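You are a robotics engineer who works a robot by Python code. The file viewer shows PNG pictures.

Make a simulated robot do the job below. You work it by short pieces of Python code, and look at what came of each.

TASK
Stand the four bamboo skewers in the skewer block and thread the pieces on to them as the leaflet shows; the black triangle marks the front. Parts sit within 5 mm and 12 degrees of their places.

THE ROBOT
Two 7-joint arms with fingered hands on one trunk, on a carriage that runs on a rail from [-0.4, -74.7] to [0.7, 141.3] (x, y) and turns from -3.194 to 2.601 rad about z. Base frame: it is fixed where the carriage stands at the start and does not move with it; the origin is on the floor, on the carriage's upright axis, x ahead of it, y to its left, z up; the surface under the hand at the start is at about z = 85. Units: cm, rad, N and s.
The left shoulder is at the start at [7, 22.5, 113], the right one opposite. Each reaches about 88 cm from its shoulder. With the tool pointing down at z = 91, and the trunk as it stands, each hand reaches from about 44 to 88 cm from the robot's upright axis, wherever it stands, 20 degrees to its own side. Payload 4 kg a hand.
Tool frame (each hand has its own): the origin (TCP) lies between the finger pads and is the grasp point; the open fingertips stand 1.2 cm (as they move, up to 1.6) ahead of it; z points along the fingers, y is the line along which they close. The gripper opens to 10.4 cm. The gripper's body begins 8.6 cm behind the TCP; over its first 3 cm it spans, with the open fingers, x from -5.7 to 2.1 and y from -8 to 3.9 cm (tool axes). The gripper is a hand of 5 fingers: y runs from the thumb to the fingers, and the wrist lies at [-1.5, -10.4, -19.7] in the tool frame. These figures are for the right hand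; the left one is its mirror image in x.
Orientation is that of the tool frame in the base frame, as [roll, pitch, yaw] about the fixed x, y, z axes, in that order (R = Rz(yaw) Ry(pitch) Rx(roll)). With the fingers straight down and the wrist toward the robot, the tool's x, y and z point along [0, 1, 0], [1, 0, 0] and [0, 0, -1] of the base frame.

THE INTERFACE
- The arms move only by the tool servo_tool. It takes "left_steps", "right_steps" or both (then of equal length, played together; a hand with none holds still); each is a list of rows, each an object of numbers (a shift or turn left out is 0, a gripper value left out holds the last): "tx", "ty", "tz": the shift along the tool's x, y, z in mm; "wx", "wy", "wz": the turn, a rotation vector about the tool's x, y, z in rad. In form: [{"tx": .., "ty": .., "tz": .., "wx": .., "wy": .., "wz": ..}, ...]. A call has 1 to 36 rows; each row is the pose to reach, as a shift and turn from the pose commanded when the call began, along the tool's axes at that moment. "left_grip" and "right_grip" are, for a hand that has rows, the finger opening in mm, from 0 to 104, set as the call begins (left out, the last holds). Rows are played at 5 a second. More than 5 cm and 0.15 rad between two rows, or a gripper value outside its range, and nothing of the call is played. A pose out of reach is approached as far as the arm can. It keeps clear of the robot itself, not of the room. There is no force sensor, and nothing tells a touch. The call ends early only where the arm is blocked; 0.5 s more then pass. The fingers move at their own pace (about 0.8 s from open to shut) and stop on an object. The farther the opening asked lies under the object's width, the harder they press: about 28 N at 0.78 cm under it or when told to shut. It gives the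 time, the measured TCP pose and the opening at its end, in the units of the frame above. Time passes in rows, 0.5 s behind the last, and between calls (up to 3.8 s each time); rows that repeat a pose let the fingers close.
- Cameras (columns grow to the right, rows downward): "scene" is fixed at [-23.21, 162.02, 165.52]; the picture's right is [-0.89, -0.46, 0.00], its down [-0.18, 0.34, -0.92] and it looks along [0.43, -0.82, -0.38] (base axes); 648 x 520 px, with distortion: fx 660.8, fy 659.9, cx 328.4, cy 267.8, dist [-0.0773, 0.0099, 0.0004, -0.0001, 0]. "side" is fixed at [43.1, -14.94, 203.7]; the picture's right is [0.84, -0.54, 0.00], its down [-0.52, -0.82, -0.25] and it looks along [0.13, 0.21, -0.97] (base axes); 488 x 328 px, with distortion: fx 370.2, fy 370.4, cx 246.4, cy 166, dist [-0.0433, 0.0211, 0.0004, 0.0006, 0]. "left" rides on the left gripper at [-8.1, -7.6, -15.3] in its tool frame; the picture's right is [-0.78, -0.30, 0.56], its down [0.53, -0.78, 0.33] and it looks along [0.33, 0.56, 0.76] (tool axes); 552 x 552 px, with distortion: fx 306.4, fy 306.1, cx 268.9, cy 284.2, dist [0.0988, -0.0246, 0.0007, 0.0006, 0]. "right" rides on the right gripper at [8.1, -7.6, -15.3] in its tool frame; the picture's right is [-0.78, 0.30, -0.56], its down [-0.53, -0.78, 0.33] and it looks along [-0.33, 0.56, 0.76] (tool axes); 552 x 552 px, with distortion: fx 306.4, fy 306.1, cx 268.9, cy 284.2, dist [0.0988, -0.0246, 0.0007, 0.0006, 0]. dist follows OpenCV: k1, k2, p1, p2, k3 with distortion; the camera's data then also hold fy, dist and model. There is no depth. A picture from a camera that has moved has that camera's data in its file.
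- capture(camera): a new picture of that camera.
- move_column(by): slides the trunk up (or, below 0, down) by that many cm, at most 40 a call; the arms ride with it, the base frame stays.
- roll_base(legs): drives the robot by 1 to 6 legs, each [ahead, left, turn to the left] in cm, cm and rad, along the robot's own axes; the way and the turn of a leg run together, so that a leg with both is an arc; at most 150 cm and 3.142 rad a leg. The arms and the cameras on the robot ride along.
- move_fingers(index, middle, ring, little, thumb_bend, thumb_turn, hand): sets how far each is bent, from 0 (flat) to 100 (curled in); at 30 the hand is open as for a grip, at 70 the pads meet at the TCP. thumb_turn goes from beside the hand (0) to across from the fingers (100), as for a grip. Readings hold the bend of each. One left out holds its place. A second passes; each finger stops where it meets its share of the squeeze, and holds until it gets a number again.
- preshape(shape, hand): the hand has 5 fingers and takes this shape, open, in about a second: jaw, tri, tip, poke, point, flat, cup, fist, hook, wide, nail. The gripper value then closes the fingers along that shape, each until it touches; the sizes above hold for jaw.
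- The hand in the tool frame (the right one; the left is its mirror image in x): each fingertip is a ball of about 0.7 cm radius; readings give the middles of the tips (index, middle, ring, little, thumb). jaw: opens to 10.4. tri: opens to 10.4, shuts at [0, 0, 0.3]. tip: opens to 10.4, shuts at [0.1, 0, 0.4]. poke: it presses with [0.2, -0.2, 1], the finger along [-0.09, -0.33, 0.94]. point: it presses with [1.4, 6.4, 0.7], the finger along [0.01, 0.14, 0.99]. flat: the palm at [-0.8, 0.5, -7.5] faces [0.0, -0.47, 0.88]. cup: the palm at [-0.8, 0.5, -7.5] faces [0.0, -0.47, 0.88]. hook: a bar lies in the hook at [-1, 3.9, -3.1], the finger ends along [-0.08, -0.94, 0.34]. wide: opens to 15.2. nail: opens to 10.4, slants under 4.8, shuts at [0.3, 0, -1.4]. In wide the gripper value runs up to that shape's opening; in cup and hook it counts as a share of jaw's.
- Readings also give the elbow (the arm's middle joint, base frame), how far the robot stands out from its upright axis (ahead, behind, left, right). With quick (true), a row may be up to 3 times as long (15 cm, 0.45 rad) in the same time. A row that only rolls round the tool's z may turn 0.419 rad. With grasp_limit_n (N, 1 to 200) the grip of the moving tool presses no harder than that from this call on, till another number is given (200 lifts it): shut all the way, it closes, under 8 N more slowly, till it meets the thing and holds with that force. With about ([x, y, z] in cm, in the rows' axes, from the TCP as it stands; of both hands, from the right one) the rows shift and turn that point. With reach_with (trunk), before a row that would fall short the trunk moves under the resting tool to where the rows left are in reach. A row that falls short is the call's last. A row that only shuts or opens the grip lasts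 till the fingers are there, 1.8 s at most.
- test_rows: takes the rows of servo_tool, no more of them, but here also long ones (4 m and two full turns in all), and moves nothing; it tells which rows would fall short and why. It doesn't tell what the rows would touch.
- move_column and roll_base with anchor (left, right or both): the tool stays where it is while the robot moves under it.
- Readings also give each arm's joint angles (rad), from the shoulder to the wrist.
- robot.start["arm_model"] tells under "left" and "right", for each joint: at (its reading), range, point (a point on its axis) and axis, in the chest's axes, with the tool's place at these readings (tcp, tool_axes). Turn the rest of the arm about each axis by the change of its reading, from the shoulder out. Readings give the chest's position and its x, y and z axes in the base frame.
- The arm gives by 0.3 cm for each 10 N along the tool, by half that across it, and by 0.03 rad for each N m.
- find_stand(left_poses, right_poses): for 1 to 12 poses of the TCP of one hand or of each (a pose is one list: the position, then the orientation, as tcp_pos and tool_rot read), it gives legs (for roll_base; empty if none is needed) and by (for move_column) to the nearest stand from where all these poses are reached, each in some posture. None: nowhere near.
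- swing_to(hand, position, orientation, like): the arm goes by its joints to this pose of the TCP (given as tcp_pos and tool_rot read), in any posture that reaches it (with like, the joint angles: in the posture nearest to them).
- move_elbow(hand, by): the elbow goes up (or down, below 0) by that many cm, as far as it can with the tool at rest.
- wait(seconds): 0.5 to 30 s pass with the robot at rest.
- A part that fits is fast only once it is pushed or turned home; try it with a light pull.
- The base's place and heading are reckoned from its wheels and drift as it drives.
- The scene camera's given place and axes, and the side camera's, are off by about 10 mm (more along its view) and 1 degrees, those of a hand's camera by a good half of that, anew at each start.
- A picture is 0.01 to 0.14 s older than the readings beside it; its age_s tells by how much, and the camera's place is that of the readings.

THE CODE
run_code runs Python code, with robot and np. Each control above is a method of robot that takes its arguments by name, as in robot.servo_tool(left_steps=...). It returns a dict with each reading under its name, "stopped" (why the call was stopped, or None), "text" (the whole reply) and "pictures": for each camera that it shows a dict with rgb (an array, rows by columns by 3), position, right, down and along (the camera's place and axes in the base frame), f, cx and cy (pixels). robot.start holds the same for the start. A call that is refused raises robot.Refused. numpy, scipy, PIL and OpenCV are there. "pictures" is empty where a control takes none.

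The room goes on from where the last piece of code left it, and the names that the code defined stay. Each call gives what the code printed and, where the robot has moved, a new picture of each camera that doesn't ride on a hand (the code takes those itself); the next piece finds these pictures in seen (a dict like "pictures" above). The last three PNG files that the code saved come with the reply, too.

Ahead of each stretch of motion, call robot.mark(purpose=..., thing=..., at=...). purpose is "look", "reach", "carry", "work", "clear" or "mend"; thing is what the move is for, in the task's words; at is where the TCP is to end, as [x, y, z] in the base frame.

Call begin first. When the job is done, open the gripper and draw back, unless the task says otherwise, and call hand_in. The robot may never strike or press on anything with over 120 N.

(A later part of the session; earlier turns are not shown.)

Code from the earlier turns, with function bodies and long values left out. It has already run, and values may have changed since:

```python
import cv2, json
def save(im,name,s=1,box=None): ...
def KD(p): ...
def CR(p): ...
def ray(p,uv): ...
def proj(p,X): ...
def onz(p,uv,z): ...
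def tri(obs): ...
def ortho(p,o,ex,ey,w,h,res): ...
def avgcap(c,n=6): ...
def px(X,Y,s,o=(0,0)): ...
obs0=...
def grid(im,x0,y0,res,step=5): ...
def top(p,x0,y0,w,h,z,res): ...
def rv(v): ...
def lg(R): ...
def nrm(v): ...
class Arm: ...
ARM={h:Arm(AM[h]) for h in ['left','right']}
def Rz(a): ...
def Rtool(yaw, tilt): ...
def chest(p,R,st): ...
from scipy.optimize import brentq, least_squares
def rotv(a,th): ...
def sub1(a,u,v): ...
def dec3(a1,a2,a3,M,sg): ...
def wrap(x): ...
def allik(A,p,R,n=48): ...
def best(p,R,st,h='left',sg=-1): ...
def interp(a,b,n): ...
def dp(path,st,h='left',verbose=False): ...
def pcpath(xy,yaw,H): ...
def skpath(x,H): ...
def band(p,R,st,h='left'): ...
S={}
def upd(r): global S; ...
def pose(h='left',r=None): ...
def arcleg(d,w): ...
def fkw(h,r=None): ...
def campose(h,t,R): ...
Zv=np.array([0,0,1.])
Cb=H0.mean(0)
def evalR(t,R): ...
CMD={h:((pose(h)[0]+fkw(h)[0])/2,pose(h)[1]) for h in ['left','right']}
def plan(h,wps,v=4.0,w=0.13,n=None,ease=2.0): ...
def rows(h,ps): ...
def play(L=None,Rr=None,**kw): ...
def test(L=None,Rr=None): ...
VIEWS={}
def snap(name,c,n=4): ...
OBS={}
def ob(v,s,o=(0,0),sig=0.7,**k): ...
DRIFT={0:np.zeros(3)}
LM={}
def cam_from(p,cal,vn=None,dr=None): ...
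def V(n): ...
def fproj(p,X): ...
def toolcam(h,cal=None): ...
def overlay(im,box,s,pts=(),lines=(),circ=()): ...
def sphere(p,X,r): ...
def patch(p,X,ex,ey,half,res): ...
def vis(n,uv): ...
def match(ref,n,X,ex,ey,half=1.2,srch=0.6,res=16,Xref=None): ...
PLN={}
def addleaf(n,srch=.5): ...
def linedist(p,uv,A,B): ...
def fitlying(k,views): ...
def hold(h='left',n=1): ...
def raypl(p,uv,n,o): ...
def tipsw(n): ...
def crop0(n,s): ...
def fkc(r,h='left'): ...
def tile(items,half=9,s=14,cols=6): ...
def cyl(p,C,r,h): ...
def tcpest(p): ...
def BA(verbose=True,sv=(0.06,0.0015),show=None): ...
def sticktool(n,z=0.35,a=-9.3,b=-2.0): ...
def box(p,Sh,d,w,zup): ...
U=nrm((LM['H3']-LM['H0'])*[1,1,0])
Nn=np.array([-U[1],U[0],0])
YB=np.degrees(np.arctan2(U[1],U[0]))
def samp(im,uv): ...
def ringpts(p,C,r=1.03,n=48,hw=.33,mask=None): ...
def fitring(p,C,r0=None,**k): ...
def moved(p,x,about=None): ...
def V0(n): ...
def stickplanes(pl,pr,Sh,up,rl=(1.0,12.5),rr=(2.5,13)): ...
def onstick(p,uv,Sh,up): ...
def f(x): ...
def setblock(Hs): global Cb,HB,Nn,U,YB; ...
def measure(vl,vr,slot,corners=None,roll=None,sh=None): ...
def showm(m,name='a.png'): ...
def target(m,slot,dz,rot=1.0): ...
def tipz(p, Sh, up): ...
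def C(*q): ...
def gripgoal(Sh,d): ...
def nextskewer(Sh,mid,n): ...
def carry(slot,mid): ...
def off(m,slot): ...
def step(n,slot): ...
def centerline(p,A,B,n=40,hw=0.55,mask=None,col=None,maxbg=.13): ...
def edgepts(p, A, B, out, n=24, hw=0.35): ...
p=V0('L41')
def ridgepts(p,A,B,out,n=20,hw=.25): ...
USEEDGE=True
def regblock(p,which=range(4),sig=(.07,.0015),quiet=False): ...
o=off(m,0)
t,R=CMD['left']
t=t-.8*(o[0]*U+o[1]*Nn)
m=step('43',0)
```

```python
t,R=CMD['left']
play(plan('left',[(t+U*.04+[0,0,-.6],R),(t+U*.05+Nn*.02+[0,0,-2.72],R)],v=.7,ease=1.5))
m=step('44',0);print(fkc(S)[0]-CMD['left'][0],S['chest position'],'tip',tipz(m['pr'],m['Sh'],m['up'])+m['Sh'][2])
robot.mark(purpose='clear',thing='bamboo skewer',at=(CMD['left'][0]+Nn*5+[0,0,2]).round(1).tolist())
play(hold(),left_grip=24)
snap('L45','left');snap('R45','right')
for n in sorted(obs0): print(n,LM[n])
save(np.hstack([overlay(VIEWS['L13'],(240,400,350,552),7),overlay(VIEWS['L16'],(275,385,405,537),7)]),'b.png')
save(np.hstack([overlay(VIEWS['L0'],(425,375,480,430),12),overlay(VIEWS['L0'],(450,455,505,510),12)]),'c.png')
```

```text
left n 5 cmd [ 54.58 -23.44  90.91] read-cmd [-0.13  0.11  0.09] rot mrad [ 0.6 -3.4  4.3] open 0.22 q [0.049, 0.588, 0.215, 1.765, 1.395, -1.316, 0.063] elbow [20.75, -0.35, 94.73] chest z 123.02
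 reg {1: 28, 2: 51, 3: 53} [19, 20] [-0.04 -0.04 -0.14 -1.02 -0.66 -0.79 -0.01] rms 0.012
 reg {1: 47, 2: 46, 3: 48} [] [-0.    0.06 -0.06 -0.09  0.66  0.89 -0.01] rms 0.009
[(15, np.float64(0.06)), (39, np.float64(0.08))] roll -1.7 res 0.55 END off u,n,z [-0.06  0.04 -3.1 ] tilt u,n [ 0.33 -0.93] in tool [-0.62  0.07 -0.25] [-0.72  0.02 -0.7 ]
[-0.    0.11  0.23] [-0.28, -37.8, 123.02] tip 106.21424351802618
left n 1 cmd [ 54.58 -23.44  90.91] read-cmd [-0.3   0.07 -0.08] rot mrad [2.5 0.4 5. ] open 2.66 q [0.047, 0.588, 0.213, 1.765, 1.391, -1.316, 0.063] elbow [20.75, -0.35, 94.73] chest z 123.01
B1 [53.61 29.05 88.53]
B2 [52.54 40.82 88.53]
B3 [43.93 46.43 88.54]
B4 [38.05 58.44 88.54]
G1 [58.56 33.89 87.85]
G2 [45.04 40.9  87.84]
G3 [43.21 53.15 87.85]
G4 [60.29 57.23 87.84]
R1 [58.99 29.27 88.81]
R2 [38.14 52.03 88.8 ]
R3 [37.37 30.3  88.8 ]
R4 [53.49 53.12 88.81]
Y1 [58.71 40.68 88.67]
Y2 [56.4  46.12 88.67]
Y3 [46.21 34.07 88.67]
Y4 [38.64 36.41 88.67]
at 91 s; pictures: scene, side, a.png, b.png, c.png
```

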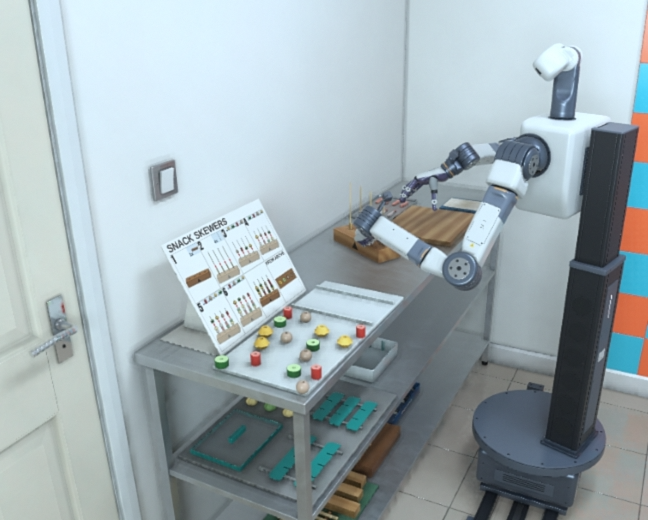

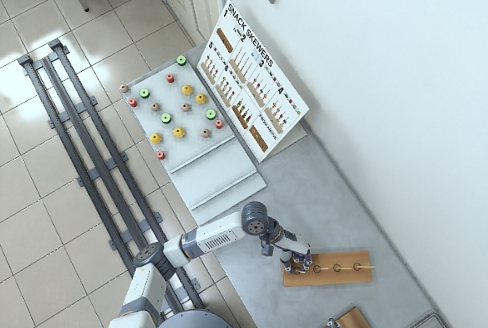

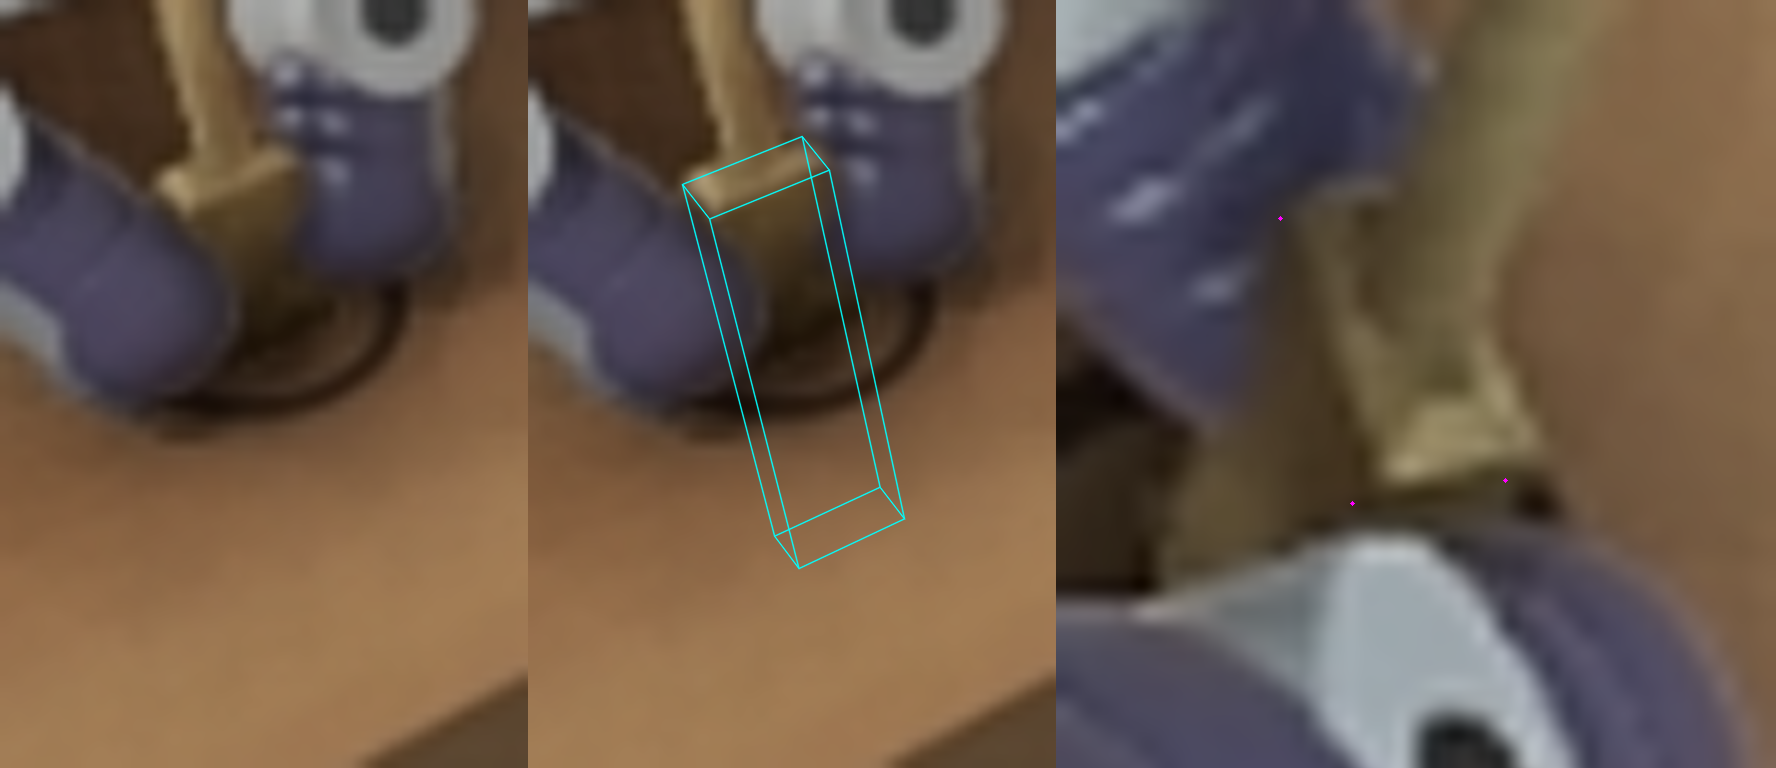

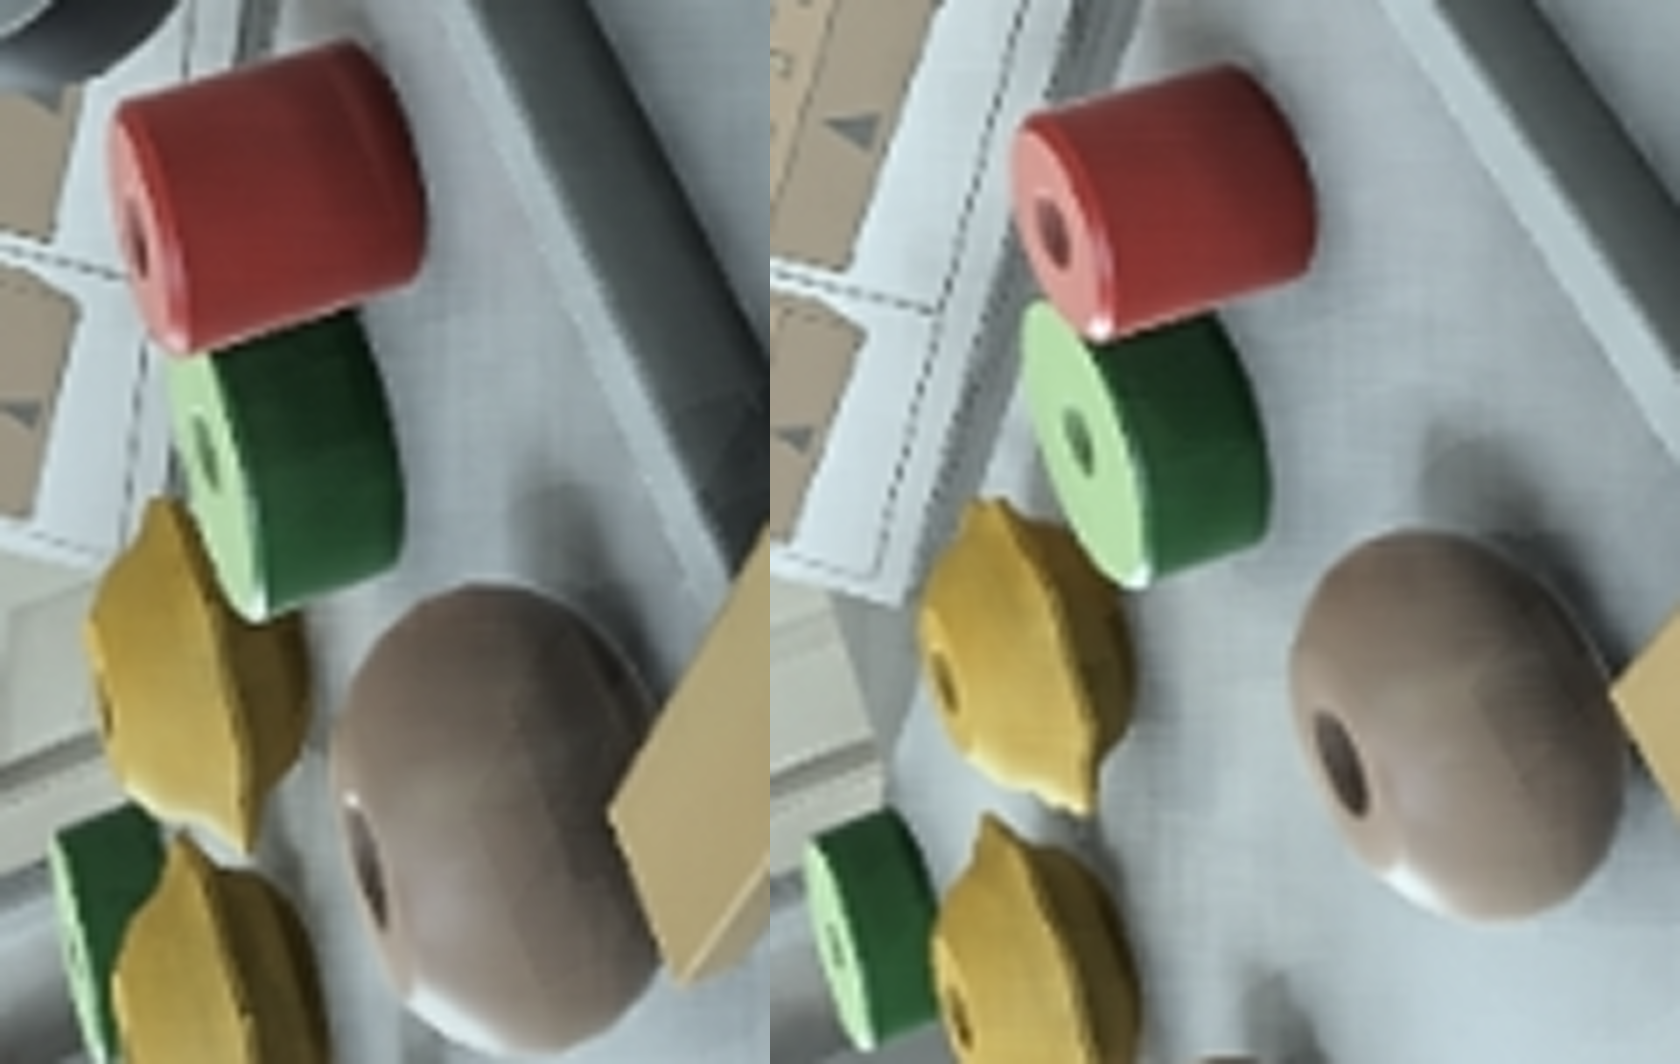

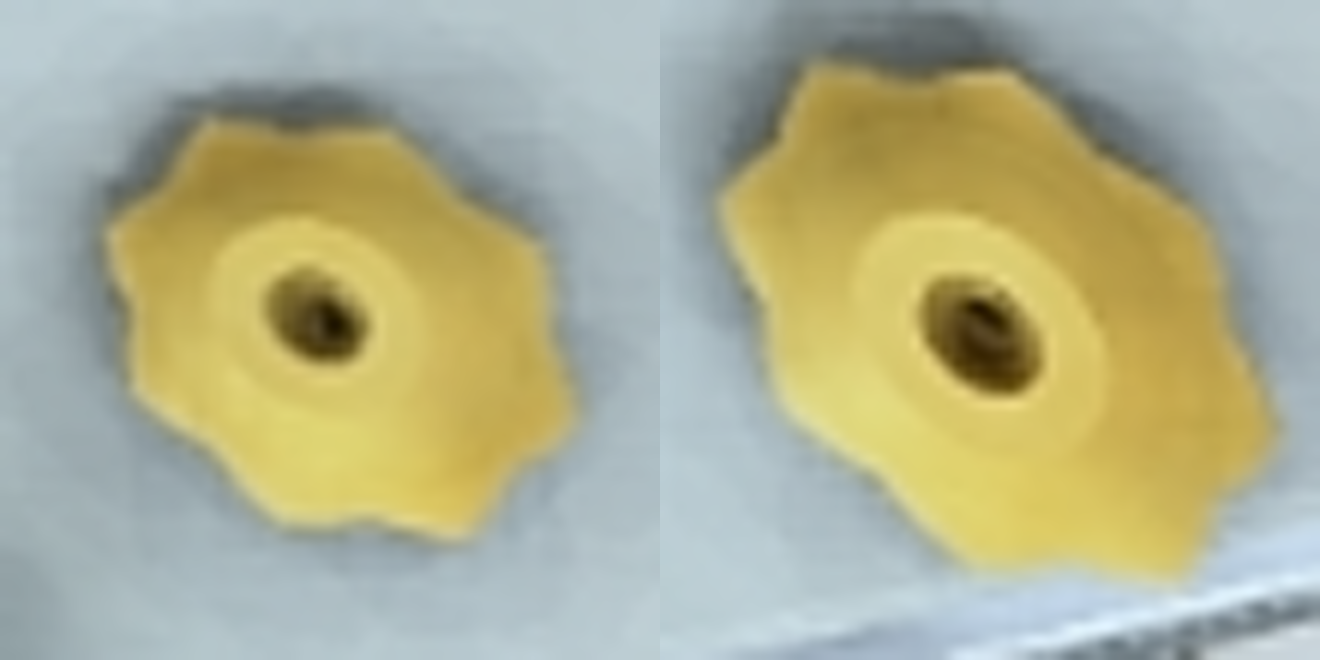

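```python
pl=regblock(V0('L17'),quiet=True);pr=regblock(V('R17'),quiet=True);t,R=pl['T']
for nm,a,b in [('thumb IP',(578,713),(481,439)),('index DIP',(551,600),(586,429)),('index PIP',(504,548),(588,340)),('index MCP',(378,436),(548,160))]:
    X,e=tri([(pl,px(*a,2)),(pr,px(*b,4,(130,60)))]);print(nm,R.T@(X-t),e)
def onx(p,T,uv,x):
    t,R=T;o=R.T@(p['position']-t);d=R.T@ray(p,uv)[0];return o+d*(x-o[0])/d[0]
print('thumb MCP',onx(pr,pl['T'],px(390,335,4,(130,60)),0),'CMC',onx(pr,pl['T'],px(345,120,4,(130,60)),0),'middle DIP',onx(pr,pl['T'],px(472,345,4,(130,60)),0.2))
ps=V('sc12');T12=V('L12')['T']
for nm,uv,x in [('little PIP',(254,283),4.9),('little DIP',(313,299),4.6),('ring PIP',(240,322),3.6),('little MCP',(288,185),5.3),('thumb IP',(428,452),.7),('thumb MCP',(468,368),0),('index DIP',(205,405),.6)]: print(nm,onx(ps,T12,px(*uv,8,(270,210)),x))
tc=toolcam('left');print('open idx DIP,PIP',onx(tc,(np.zeros(3),np.eye(3)),px(513,513,2),-1.0),onx(tc,(np.zeros(3),np.eye(3)),px(483,493,2),-1.3),'thumb IP',onx(tc,(np.zeros(3),np.eye(3)),px(621,846,2),-.85))
lf=np.array([LM[n] for n in PLN]);c0=lf.mean(0);nl=np.linalg.svd(lf-c0)[2][-1];nl*=np.sign(nl[2]);print(c0,nl)
ex=nrm(np.cross(nl,[0,0,1]));ex*=-np.sign(ex[1]);ey=np.cross(ex,nl);ey*=-np.sign(ey[2])
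p=V('L16');X=raypl(p,px(540,470,2),nl,c0)
save(np.vstack([ortho(V(v),X-ex*5-ey*2,ex,ey,10,4,130) for v in ['L16','L12']]),'a.png')
ims=[]
for n in ['Y1','Y2','Y3','Y4']:
    im=patch(V('L0'),LM[n]-[0,0,1.22],np.array([0,-1.,0]),np.array([-1.,0,0]),2.5,70)[0];g=im[...,0].astype(float)-im[...,2];msk=(g>25).astype(np.float32)
    th=np.linspace(0,2*np.pi,360,endpoint=False);rr=np.linspace(0,2.4,240);pol=cv2.remap(cv2.GaussianBlur(msk,(0,0),1),(175-np.outer(np.sin(th),rr)*70).astype(np.float32),(175-np.outer(np.cos(th),rr)*70).astype(np.float32),cv2.INTER_LINEAR).sum(1)*.01
    f8=(pol*np.exp(-8j*th)).mean();f1=(pol*np.exp(-1j*th)).mean();print(n,'r',pol.mean().round(2),'amp',(2*abs(f8)).round(2),'point at',np.degrees(-np.angle(f8)/8).round(1),'centre off',np.round([2*f1.real,-2*f1.imag],2));ims.append(im)
save(np.hstack(ims),'b.png')
```

```text
thumb IP [-0.92 -2.07 -1.58] [array([ 0., -0.]), array([-0.,  0.])]
index DIP [-1.01  1.77 -0.9 ] [array([-0.,  0.]), array([ 0., -0.])]
index PIP [-1.22  2.72 -3.16] [array([ 0.2, -0.7]), array([-0.3,  0.2])]
index MCP [-1.41  3.5  -7.94] [array([-0.5,  3.2]), array([ 1., -1.])]
thumb MCP [ 0.   -3.08 -4.89] CMC [  0.    -1.94 -10.06] middle DIP [ 0.2  -0.29 -4.14]
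little PIP [ 4.9   1.56 -4.41]
little DIP [ 4.6  -0.82 -4.56]
ring PIP [ 3.6   2.43 -3.34]
little MCP [ 5.3   1.94 -7.97]
thumb IP [ 0.7  -5.13 -1.78]
thumb MCP [ 0.   -4.43 -5.23]
index DIP [ 0.6   4.66 -1.01]
open idx DIP,PIP [-1.    5.18 -1.33] [-1.3   4.59 -3.5 ] thumb IP [-0.85 -5.36 -1.65]
[70.36 27.08 97.17] [-0.86  0.    0.5 ]
Y1 r 1.96 amp 0.08 point at -1.2 centre off [-0.02 -0.03]
Y2 r 1.97 amp 0.08 point at -12.2 centre off [-0.01 -0.06]
Y3 r 1.94 amp 0.09 point at -0.9 centre off [ 0.01 -0.  ]
Y4 r 1.93 amp 0.09 point at 6.3 centre off [ 0.04 -0.02]
at 91 s; pictures: a.png, b.png
```

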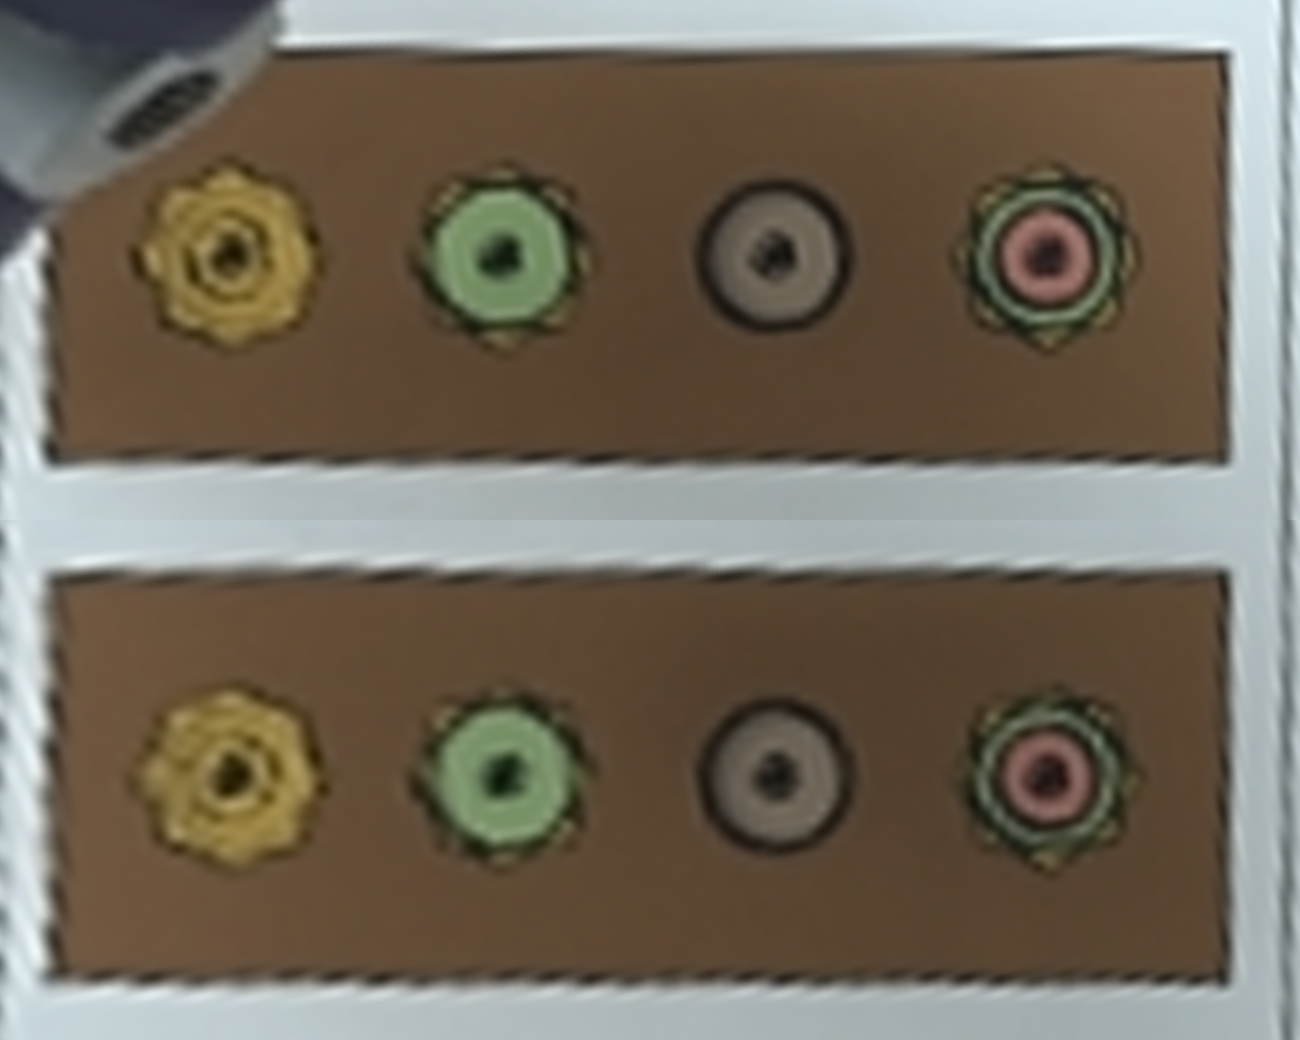

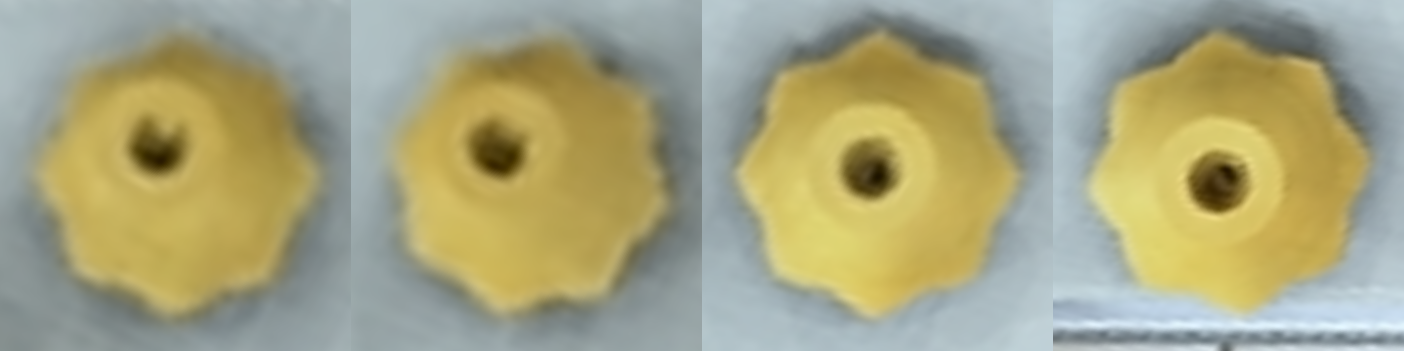

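```python
ZTR=86.22
PC={'R':dict(r=1.2,h=2.6,g=1.2,gz=1.3),'G':dict(r=1.6,h=1.62,g=1.6,gz=.92),'B':dict(r=1.4,h=2.33,g=1.4,gz=1.17),'Y':dict(r=2.0,h=2.45,g=1.75,gz=1.22)}
YPT={'Y1':-1.2,'Y2':-12.2,'Y3':-.9,'Y4':6.3}
POS={n:LM[n][:2].copy() for n in obs0}
def handspheres(a):
    seg=[((-.12,a,.42),(-.25,1.77+(a-.95)*.71,-.9-(a-.95)*.07),.7,.85),((-.25,1.77+(a-.95)*.71,-.9-(a-.95)*.07),(-.45,2.72+(a-.95)*.39,-3.2),.85,.9),((-.45,2.72+(a-.95)*.39,-3.2),(-.9,2.8,-7.9),.9,1.3),
    ((0,-a,.3),(0,-2.07-(a-1.1)*.68,-1.6),.75,.95),((0,-2.07-(a-1.1)*.68,-1.6),(0,-3.08-(a-1.1)*.28,-5),.9,1.25),((0,-3.08-(a-1.1)*.28,-5),(0,-2,-10),1.5,1.9),
    ((1,2.3,-3),(.95,0,-3.2),.9,.9),((2.8,2.4,-3.3),(2.7,-.1,-3.7),.9,.9),((4.2,1.6,-4.4),(3.9,-.8,-4.5),.9,.9),((1,2.3,-3),(1,2.8,-8.2),.9,1.2),((2.8,2.4,-3.3),(2.8,2.6,-8),.9,1.2),((4.2,1.6,-4.4),(4.5,1.9,-8),.9,1.2),
    ((-.8,2.5,-8),(-.3,-5,-13),1.6,2),((4.2,1.9,-8),(3.5,-5,-13),1.6,2),((1.5,-6.5,-14.5),(1.5,-10.4,-19.7),4.2,4.8),((-3,-8,-16.5),(-7,-8.3,-16.5),1.3,1.3),((-8.4,-8.3,-16.3),(-8.4,-8.3,-16.4),2.6,2.6)]
    return np.array([[*(np.array(A)*(1-s)+np.array(B)*s),r0*(1-s)+r1*s] for A,B,r0,r1 in seg for s in np.linspace(0,1,6)])
def cyld(X,c,r,z0,z1):
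    dr=np.linalg.norm(X[:,:2]-c[:2],axis=1)-r;dz=np.maximum(z0-X[:,2],X[:,2]-z1)
    return np.where((dr>0)&(dz>0),np.hypot(dr,dz),np.maximum(dr,dz))
GPP=np.array([-0.06,-0.05,0.38]);TILT=30
def pickclear(n,yaw,rest,extra=.55):
    k=PC[n[0]];R=Rtool(yaw,TILT);t=np.r_[POS[n],ZTR+k['gz']]-R@GPP;h=handspheres(k['g']+.7+extra);X=t+h[:,:3]@R.T;c=9
    for o in rest:
        if o!=n: c=min(c,(cyld(X,POS[o],PC[o[0]]['r']*(.92 if o[0]=='Y' else 1),ZTR,ZTR+PC[o[0]]['h']*(.85 if o[0] in 'YB' else 1))-h[:,3]).min())
    dl=(X-c0)@nl-h[:,3];dl=np.maximum(dl,X[:,1]-h[:,3]-52.8)
    return min(c,dl.min())
rest=set(POS)
for n in sorted(POS): print(n,POS[n],' '.join('%5.1f'%pickclear(n,y,rest) for y in range(-30,91,10)))
def placeclear(slot,dy,z,a):
    R=Rtool(YB+dy,TILT);t=np.r_[HB[slot][:2],z]-R@GPP;h=handspheres(a);X=t+h[:,:3]@R.T
    return [min(9,(cyld(X[6:] if i!=slot else X[np.r_[6:18,24:len(X)]],HB[i],.2,89,106.8)-(h[6:] if i!=slot else h[np.r_[6:18,24:len(X)]])[:,3]).min()).__round__(1) for i in range(4) if abs(i-slot)<2]
for dy in (-22.5,-15,-7,0,7,15,22.5): print(dy,[np.array(placeclear(2,dy,z,2.9)) for z in (93.3,98,101)])
```

```text
B1 [53.61 29.05]   0.5   0.3   0.2   0.3   0.6   1.0   1.3   1.0   0.9   0.7   0.5   0.6   1.2
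B2 [52.54 40.82]   0.2  -0.0  -0.1  -0.1   0.1   0.6   1.0   0.9   0.9   1.1   1.0   0.9   0.7
B3 [43.93 46.43]   1.5   1.0   0.9   0.8   0.7   0.6   0.4   0.3   0.2  -0.1   0.1   0.9   0.8
B4 [38.05 58.44]   2.4   2.7   3.1   3.5   3.9   4.2   3.8   3.3   2.9   2.5   2.2   1.8   1.4
G1 [58.56 33.89]   0.4   0.1   0.0  -0.1  -0.1  -0.3  -0.3  -0.2   0.3   0.9   0.6   0.2  -0.2
G2 [45.04 40.9 ]   1.0   0.7   0.3   0.2   0.1  -0.1  -0.2  -0.2  -0.2  -0.1   0.6   0.3   0.2
G3 [43.21 53.15]   1.7   1.3   0.9   0.6   0.2  -0.2  -0.3  -0.2   0.0   0.0   0.1  -0.2  -0.4
G4 [60.29 57.23]   2.2   2.7   3.2   3.7   3.5   3.1   2.7   2.5   2.2   2.2   2.2   2.3   1.5
R1 [58.99 29.27]   0.8   1.0   0.9   0.6   0.4   0.3   0.4   0.5   0.5   0.3  -0.0  -0.2  -0.3
R2 [38.14 52.03]   0.5   0.6   0.4   0.2   0.2   0.2   0.2   0.2   0.6   1.2   1.4   1.3   1.4
R3 [37.37 30.3 ]   0.5   0.4   0.3   0.1   0.1   0.1   0.1   0.3   0.9   0.8   0.7   0.8   1.1
R4 [53.49 53.12]   0.9   1.2   1.6   2.2   2.7   2.7   2.8   2.9   3.2   3.3   2.7   2.5   2.4
Y1 [58.71 40.68]   0.4   0.8   0.7   0.5   0.4   0.2   0.1  -0.0  -0.0  -0.0  -0.0   0.4   0.2
Y2 [56.4  46.12]   1.3   1.8   1.4   0.6   0.1   0.0  -0.2  -0.3   0.1   0.7   1.0   1.1   0.9
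Y3 [46.21 34.07]   1.1   1.2   1.0   0.9   0.7   0.7   0.6   0.5   0.6   0.5   0.4   0.2   0.2
Y4 [38.64 36.41]   0.7   1.0   1.3   1.8   2.4   2.2   2.2   2.3   2.0   1.7   1.3   0.9   0.7
-22.5 [array([2.7, 1.6, 1. ]), array([2.7, 1.6, 1. ]), array([2.7, 1.6, 1. ])]
-15 [array([2.4, 1.6, 1.2]), array([2.4, 1.6, 1.2]), array([2.4, 1.6, 1.2])]
-7 [array([2.1, 1.6, 1.4]), array([2.1, 1.6, 1.4]), array([2.1, 1.6, 1.4])]
0 [array([1.8, 1.6, 1.8]), array([1.8, 1.6, 1.8]), array([1.8, 1.6, 1.8])]
7 [array([1.5, 1.6, 2. ]), array([1.5, 1.6, 2. ]), array([1.5, 1.6, 2. ])]
15 [array([0.9, 1.6, 2.3]), array([0.9, 1.6, 2.3]), array([0.9, 1.6, 2.3])]
22.5 [array([0.4, 1.6, 2.6]), array([0.4, 1.6, 2.6]), array([0.4, 1.6, 2.6])]
at 91 s; pictures: none, as the robot has not moved
```

```python
ORDER=[('R4',2),('G4',1),('B4',3),('Y4',0),('R2',1),('G3',0),('Y2',3),('B3',2),('G2',3),('Y1',2),('B2',1),('R3',0),('Y3',3),('G1',2),('B1',1),('R1',0)]
want={3:'BYGY',2:'RBYG',1:'GRBB',0:'YGRR'};print({s:''.join(n[0] for n,k in ORDER if k==s)==want[s] for s in want})
rest=set(POS);YOPT={}
for n,s in ORDER:
    ys=[YPT[n]+22.5+45*k for k in(-1,0,1)] if n[0]=='Y' else list(range(-20,71,10))
    YOPT[n]=[(y,pickclear(n,y,rest)) for y in ys];print(n,' '.join('%d:%.1f'%a for a in YOPT[n]));rest.remove(n)
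def marg(p,R,st):
    o=allik(ARM['left'],*chest(p,R,st),n=36)
    if o is None: return -1
    o=o[(o[:,5]<0.3)&(o[:,9]>18)&(np.abs(o[:,2])<1.6)&(o[:,4]>-0.5)&(o[:,10]+st[2]>94)]
    return o[:,7].max() if len(o) else -.5
def margR(st):
    o=allik(ARM['right'],*chest(*CMD['right'],st),n=36)
    if o is None: return -1
    o=o[(o[:,5]>0)&(o[:,9]<-18)&(o[:,4]<0)];return o[:,7].max() if len(o) else -.5
kp=[([*POS['G4'],87.4],Rtool(50,30)),([*POS['B4'],87.4],Rtool(50,30)),([*POS['R3'],87.4],Rtool(20,30)),([*POS['R3'],93],Rtool(20,30)),([*POS['Y4'],87.4],Rtool(29,30)),([*POS['R1'],87.4],Rtool(0,30)),([60,10,103],Rtool(-10,30)),
([*HB[3][:2],93],Rtool(YB,30)),([*HB[3][:2],95.5],Rtool(YB-22.5,30)),([*HB[3][:2],109.5],Rtool(YB-22.5,30)),([*HB[0][:2],109.5],Rtool(YB,30)),([*HB[0][:2],109.5],Rtool(YB+22.5,30)),([*HB[0][:2],109.5],Rtool(YB-22.5,30))]
res=[]
for h in [-10,-15,-20,-25,-30]:
  for y in [-20,-17,-14,-11,-8]:
    for z in [119,123,127]:
        st=(y,h,z);ms=np.array([marg(p,R,st) for p,R in kp]+[margR(st)]);res.append((min(np.r_[ms[:-3],max(ms[-3],ms[-2]),ms[-1]+.1]),st,ms))
res.sort(key=lambda r:-r[0])
for r in res[:10]: print(r[1],r[2])
```

```text
{3: True, 2: True, 1: True, 0: True}
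R4 -20:1.2 -10:1.6 0:2.2 10:2.7 20:2.7 30:2.8 40:2.9 50:3.2 60:3.3 70:2.7
G4 -20:2.7 -10:3.2 0:3.7 10:4.2 20:4.7 30:5.1 40:5.0 50:4.7 60:4.3 70:4.0
B4 -20:2.7 -10:3.1 0:3.5 10:3.9 20:4.2 30:3.8 40:3.3 50:2.9 60:2.5 70:2.2
Y4 -16:1.1 28:2.2 73:1.2
R2 -20:0.6 -10:0.4 0:0.2 10:0.2 20:0.3 30:0.5 40:0.8 50:1.2 60:1.6 70:2.0
G3 -20:3.9 -10:4.4 0:4.9 10:5.1 20:4.6 30:4.1 40:3.6 50:3.2 60:2.7 70:2.3
Y2 -34:1.1 10:2.8 55:1.2
B3 -20:2.5 -10:2.9 0:3.4 10:3.8 20:3.6 30:3.1 40:2.7 50:2.2 60:1.8 70:1.4
G2 -20:2.0 -10:2.0 0:2.1 10:2.4 20:2.7 30:3.1 40:3.5 50:3.0 60:2.6 70:2.2
Y1 -23:1.5 21:0.7 66:0.6
B2 -20:4.6 -10:4.9 0:5.2 10:4.8 20:4.5 30:4.1 40:3.7 50:3.5 60:3.3 70:3.2
R3 -20:2.5 -10:3.1 0:3.8 10:3.9 20:4.0 30:4.2 40:4.5 50:4.8 60:5.2 70:5.5
Y3 -23:3.7 21:5.5 66:6.8
G1 -20:1.9 -10:2.0 0:2.0 10:2.0 20:2.1 30:2.1 40:1.7 50:1.4 60:1.0 70:0.6
B1 -20:0.3 -10:0.2 0:0.3 10:0.6 20:1.0 30:1.3 40:1.7 50:2.1 60:2.6 70:3.1
R1 -20:1.7 -10:2.2 0:2.1 10:2.1 20:2.2 30:2.4 40:2.6 50:2.9 60:3.2 70:3.5
(-14, -20, 127) [0.54 0.72 0.53 0.48 0.61 0.86 0.63 0.85 0.6  0.78 0.5  0.36 0.72 0.56]
(-14, -25, 127) [0.49 0.53 0.47 0.5  0.56 0.79 0.6  1.   0.79 0.92 0.43 0.29 0.64 0.64]
(-14, -25, 123) [0.65 0.42 0.48 0.45 0.58 0.76 0.58 1.02 0.86 0.88 0.44 0.29 0.65 0.6 ]
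(-14, -20, 123) [0.69 0.6  0.51 0.42 0.63 0.79 0.61 0.88 0.69 0.78 0.51 0.37 0.72 0.53]
(-11, -25, 127) [0.76 0.56 0.42 0.41 0.49 0.78 0.55 0.92 0.69 0.85 0.47 0.34 0.68 0.68]
(-14, -15, 123) [0.7  0.76 0.49 0.4  0.62 0.93 0.65 0.72 0.44 0.57 0.58 0.44 0.81 0.45]
(-17, -15, 119) [0.55 0.7  0.39 0.43 0.41 0.84 0.7  0.83 0.65 0.65 0.56 0.41 0.79 0.4 ]
(-11, -20, 127) [0.79 0.73 0.48 0.39 0.55 0.89 0.59 0.76 0.45 0.68 0.55 0.41 0.76 0.6 ]
(-17, -20, 119) [0.52 0.46 0.38 0.43 0.39 0.78 0.66 0.98 0.83 0.81 0.49 0.34 0.71 0.47]
(-11, -30, 127) [0.72 0.4  0.38 0.41 0.45 0.72 0.53 1.07 0.86 0.95 0.4  0.27 0.61 0.64]
at 91 s; pictures: none, as the robot has not moved
```

```python
t,R=CMD['left']
L=plan('left',[(t+Nn*4+[0,0,1.5],R),([57,-10,102],Rtool(-15,30))]);r=test(L)
play(L,left_grip=35)
snap('R46','right')
robot.mark(purpose='reach',thing='red piece',at=[*POS['R4'].round(1),87.8])
c0_=np.array(S['chest position']);h0=np.arctan2(S['chest axes'][0][1],S['chest axes'][0][0])
dw=Rz(-h0)@np.array([.12,24.2,0])
upd(robot.roll_base(legs=[arcleg(dw[:2],np.radians(-2.5))],anchor='right'))
print(S['text'])
```

```text
every row is in reach
left fingertips at the last pose, as now bent (base frame): [[58.4, -10.5, 101.8], [57.4, -6.6, 106.1], [57.7, -4.8, 105.9], [57.9, -3.5, 105.8], [55.5, -9.7, 101.9]]
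left n 7 cmd [ 57. -10. 102.] read-cmd [-0.21  0.02  0.06] rot mrad [-2.2 -2.6  2.8] open 3.23 q [0.044, 0.876, 0.468, 1.847, 1.377, -1.466, 0.222] elbow [22.03, 6.78, 101.99] chest z 123.04
time_s: 98.2
left_tcp_pos: [58.11, 11.61, 102.04]
left_tool_rot: [3.137, 0.528, 1.26]
left_opening: 3.23
left_shape: tip
left_bend: [56.0, 93.0, 95.0, 96.0, 57.0, 100.0]
left_fingertips: [[-0.01, 2.36, 0.43], [0.88, -0.31, -4.7], [2.48, -0.73, -5.47], [3.71, -0.78, -6.17], [0.06, -2.5, 0.25]]
left_joint angles: [0.044, 0.876, 0.468, 1.845, 1.379, -1.466, 0.22]
left_elbow: [24.47, 30.29, 102.16]
right_tcp_pos: [47.95, -38.81, 100.04]
right_tool_rot: [2.981, -0.48, 1.658]
right_opening: 10.38
right_shape: jaw
right_bend: [30.0, 30.0, 30.0, 30.0, 30.0, 97.0]
right_fingertips: [[0.64, 5.83, 0.24], [-1.12, 5.93, 0.39], [-2.8, 5.81, 0.01], [-4.25, 5.72, -1.92], [-0.07, -5.89, 0.28]]
right_joint angles: [1.288, 0.979, -1.473, 2.012, -2.051, 0.634, -2.161]
right_elbow: [9.68, -69.07, 117.17]
trunk travel left (down, up): [-72.5, 21.5]
robot x, y, heading: [-0.15, -13.54, -0.32]
stands out: [61.4, 66.1, 172.2, 83.1]
chest position: [0.02, -13.54, 123.0]
chest axes: [[0.9505, -0.3107, 0.0003], [0.3107, 0.9505, -0.0003], [-0.0002, 0.0004, 1.0]]
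at 98 s; pictures: scene, side
```

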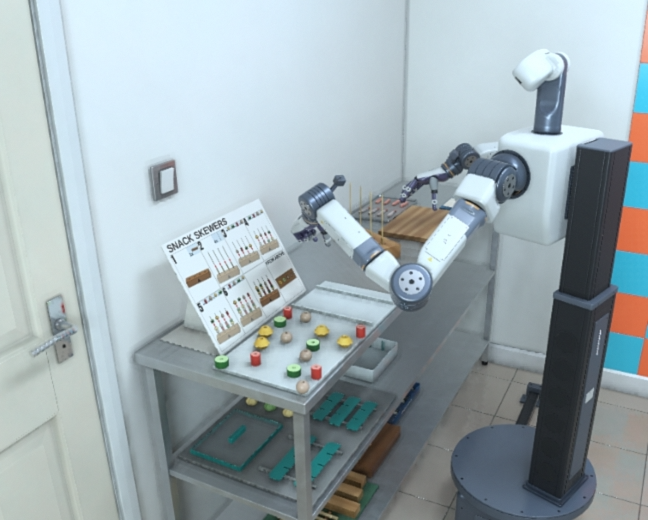

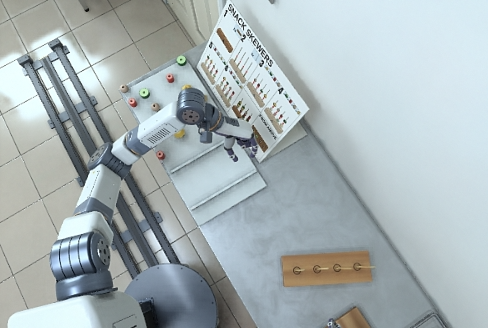

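```python
STAND=2;DRIFT[2]=np.zeros(3)
def snap(name,c,n=4):
    p=avgcap(c,n);p['cam']=c;p['S']={k:v for k,v in S.items() if k not in('pictures','text')}
    if c in CMD: p['cmd']=CMD[c];p['stand']=STAND
    VIEWS[name]=p;return p
snap('L47','left');snap('R47','right');snap('si47','side',8);snap('sc47','scene',8)
print('leaf',addleaf('L47',.8))
for v in ['R47','L47']:
    p=V(v)
    for i in range(4):
        if nrm(HB[i]-p['position'])@p['along']<.6: continue
        o=fitring(p,LM['H%d'%i],hw=.45)
        if o is not None and o[2]>24: print(v,i,o[0]-LM['H%d'%i],o[1:]);OBS[(v,'H%d'%i)]=(fproj(p,o[0])[0],.15)
sd=BA(show=['L47','R47'])
Hs=np.array([LM['H%d'%i] for i in range(4)]);print(Hs-HB)
print(V('L47')['T'][0],pose()[0],lg(V('L47')['T'][1]@Rtool(-17.7,30).T)*1000)
save(VIEWS['L47'],'a.png',2);save(VIEWS['R47'],'b.png',2)
```

```text
leaf 2
R47 3 [ 0.12 -0.04  0.  ] (np.float64(1.0169952656925358), 27, np.float64(0.014940321404811288))
L47 2 [ 0.01 -0.27  0.  ] (np.float64(1.0192178474208058), 25, np.float64(0.015110135373651983))
left [ 0.43 -0.08 -0.5 ] [  4.6    3.55 -13.72] sd [0.04 0.05 0.04] [1.46 1.17 1.67]
right [ 0.12 -0.92 -0.83] [ 2.08 -3.38  9.12] sd [0.14 0.18 0.17] [5.22 3.16 2.45]
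side [ 0.69 -1.12 -0.05] [20.17  6.55  5.57] sd [0.91 0.69 0.31] [5.68 7.92 2.01]
scene [-0.45  1.25  0.45] [10.41 -8.23 -3.73] sd [0.6  0.45 0.64] [2.61 4.8  2.17]
drift {0: array([ 0.07, -0.04,  0.89]), 2: array([ 0.02,  0.13, -1.24])}
L47 3 rms 0.12 [ 0.01 -0.    0.01  0.43 -0.23  0.15] []
R47 1 rms 0.09 [-0.01  0.01 -0.02 -0.03  0.32  0.13] []
[[-0.03  0.02  0.12]
 [-0.04  0.02  0.12]
 [-0.04  0.02  0.12]
 [-0.05  0.03  0.12]]
[ 58.21  11.65 102.06] [ 58.11  11.61 102.04] [-2.88 -2.32 -0.34]
at 98 s; pictures: a.png, b.png
```

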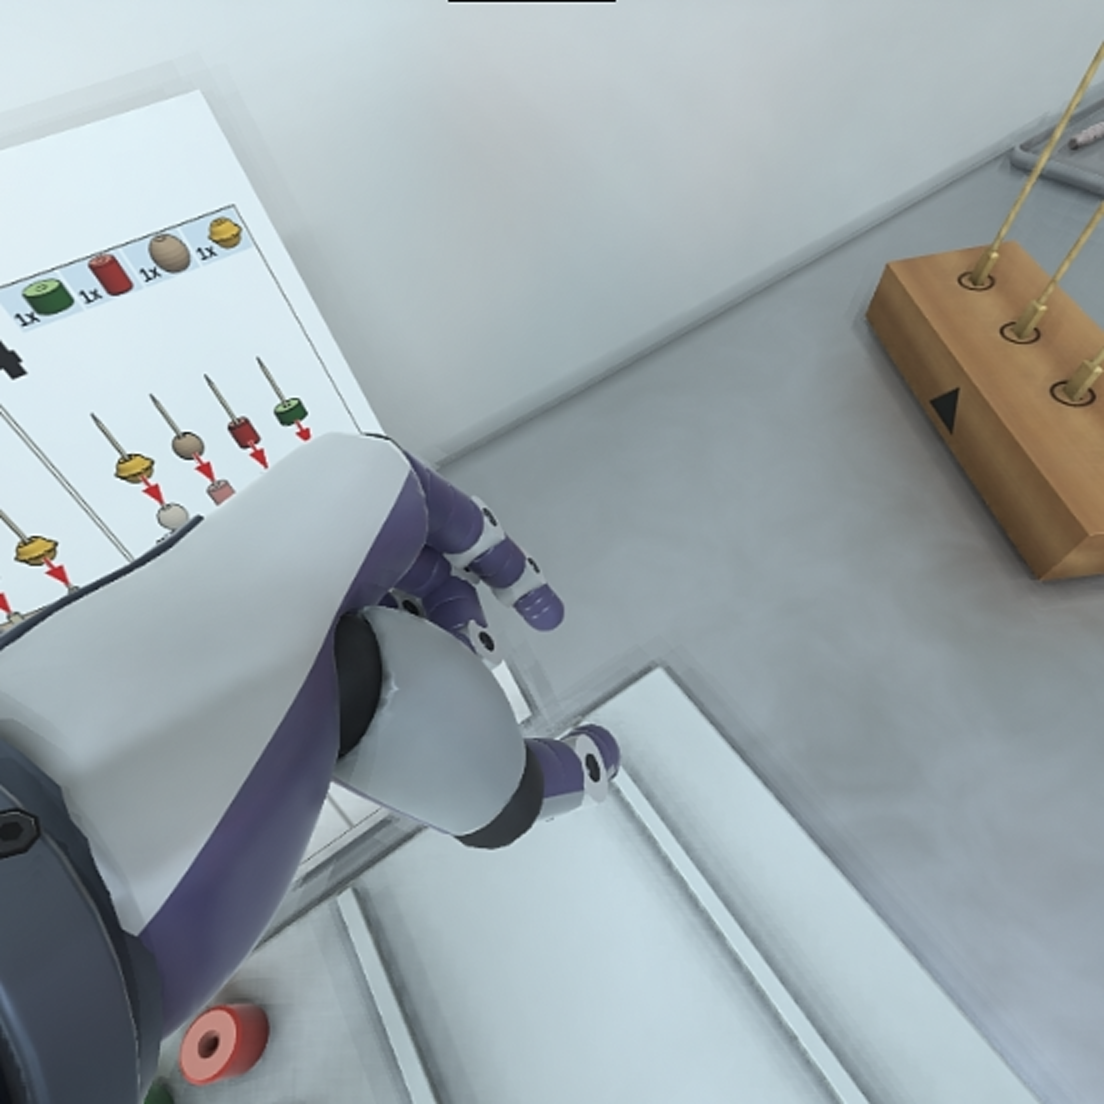

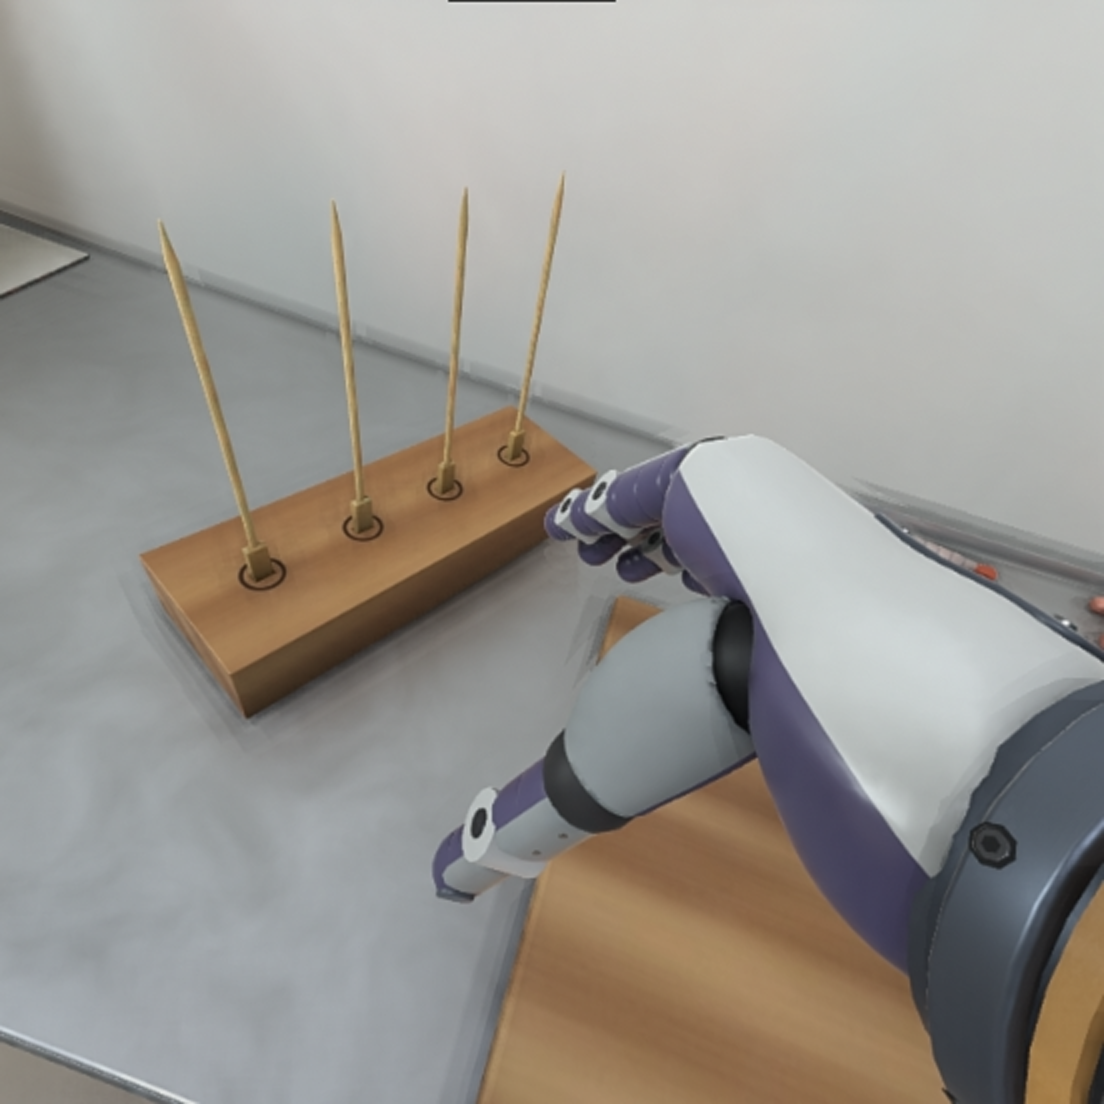

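```python
setblock(Hs);ZTIP=Cb[2]+17.0
CMD['left']=(np.array([58.26,11.6,102.03]),Rtool(-17.7,30))
POS={n:LM[n][:2].copy() for n in obs0};print([LM[n][2].round(2) for n in ['R1','G1','B1','Y1']],LM['P3a'])
def grasp_pose(n,yaw,xy=None):
    R=Rtool(yaw,TILT);return np.r_[POS[n] if xy is None else xy,ZTR+PC[n[0]]['gz']]-R@GPP,R
g=grasp_pose('R4',35);hv=g[0]-3.5*g[1][:,2]
L=plan('left',[([57,38,98],Rtool(15,30)),(hv,g[1])],v=4.4);r=test(L)
if 'every row is in reach' in r['text']: play(L)
snap('L48','left');p=V0('L48')
save(overlay(p,(0,0,552,552),2,pts=fproj(p,[LM[n] for n in obs0 if nrm(LM[n]-p['position'])@p['along']>.6])),'a.png')
```

```text
[np.float64(88.82), np.float64(87.86), np.float64(88.54), np.float64(88.69)] [52.58 20.78 87.54]
every row is in reach
left fingertips at the last pose, as now bent (base frame): [[54.4, 55.8, 90.4], [50.3, 57.0, 94.4], [48.9, 58.3, 94.2], [48.1, 59.3, 94.2], [50.4, 53.1, 90.5]]
left n 12 cmd [52.39 54.78 90.85] read-cmd [ 0.01  0.01 -0.05] rot mrad [-1.4 -0.4  1. ] open 3.23 q [-0.244, 0.869, 1.203, 1.016, 1.141, -1.227, -0.14] elbow [18.01, 33.01, 102.89] chest z 123.02
at 101 s; pictures: scene, side, a.png
```

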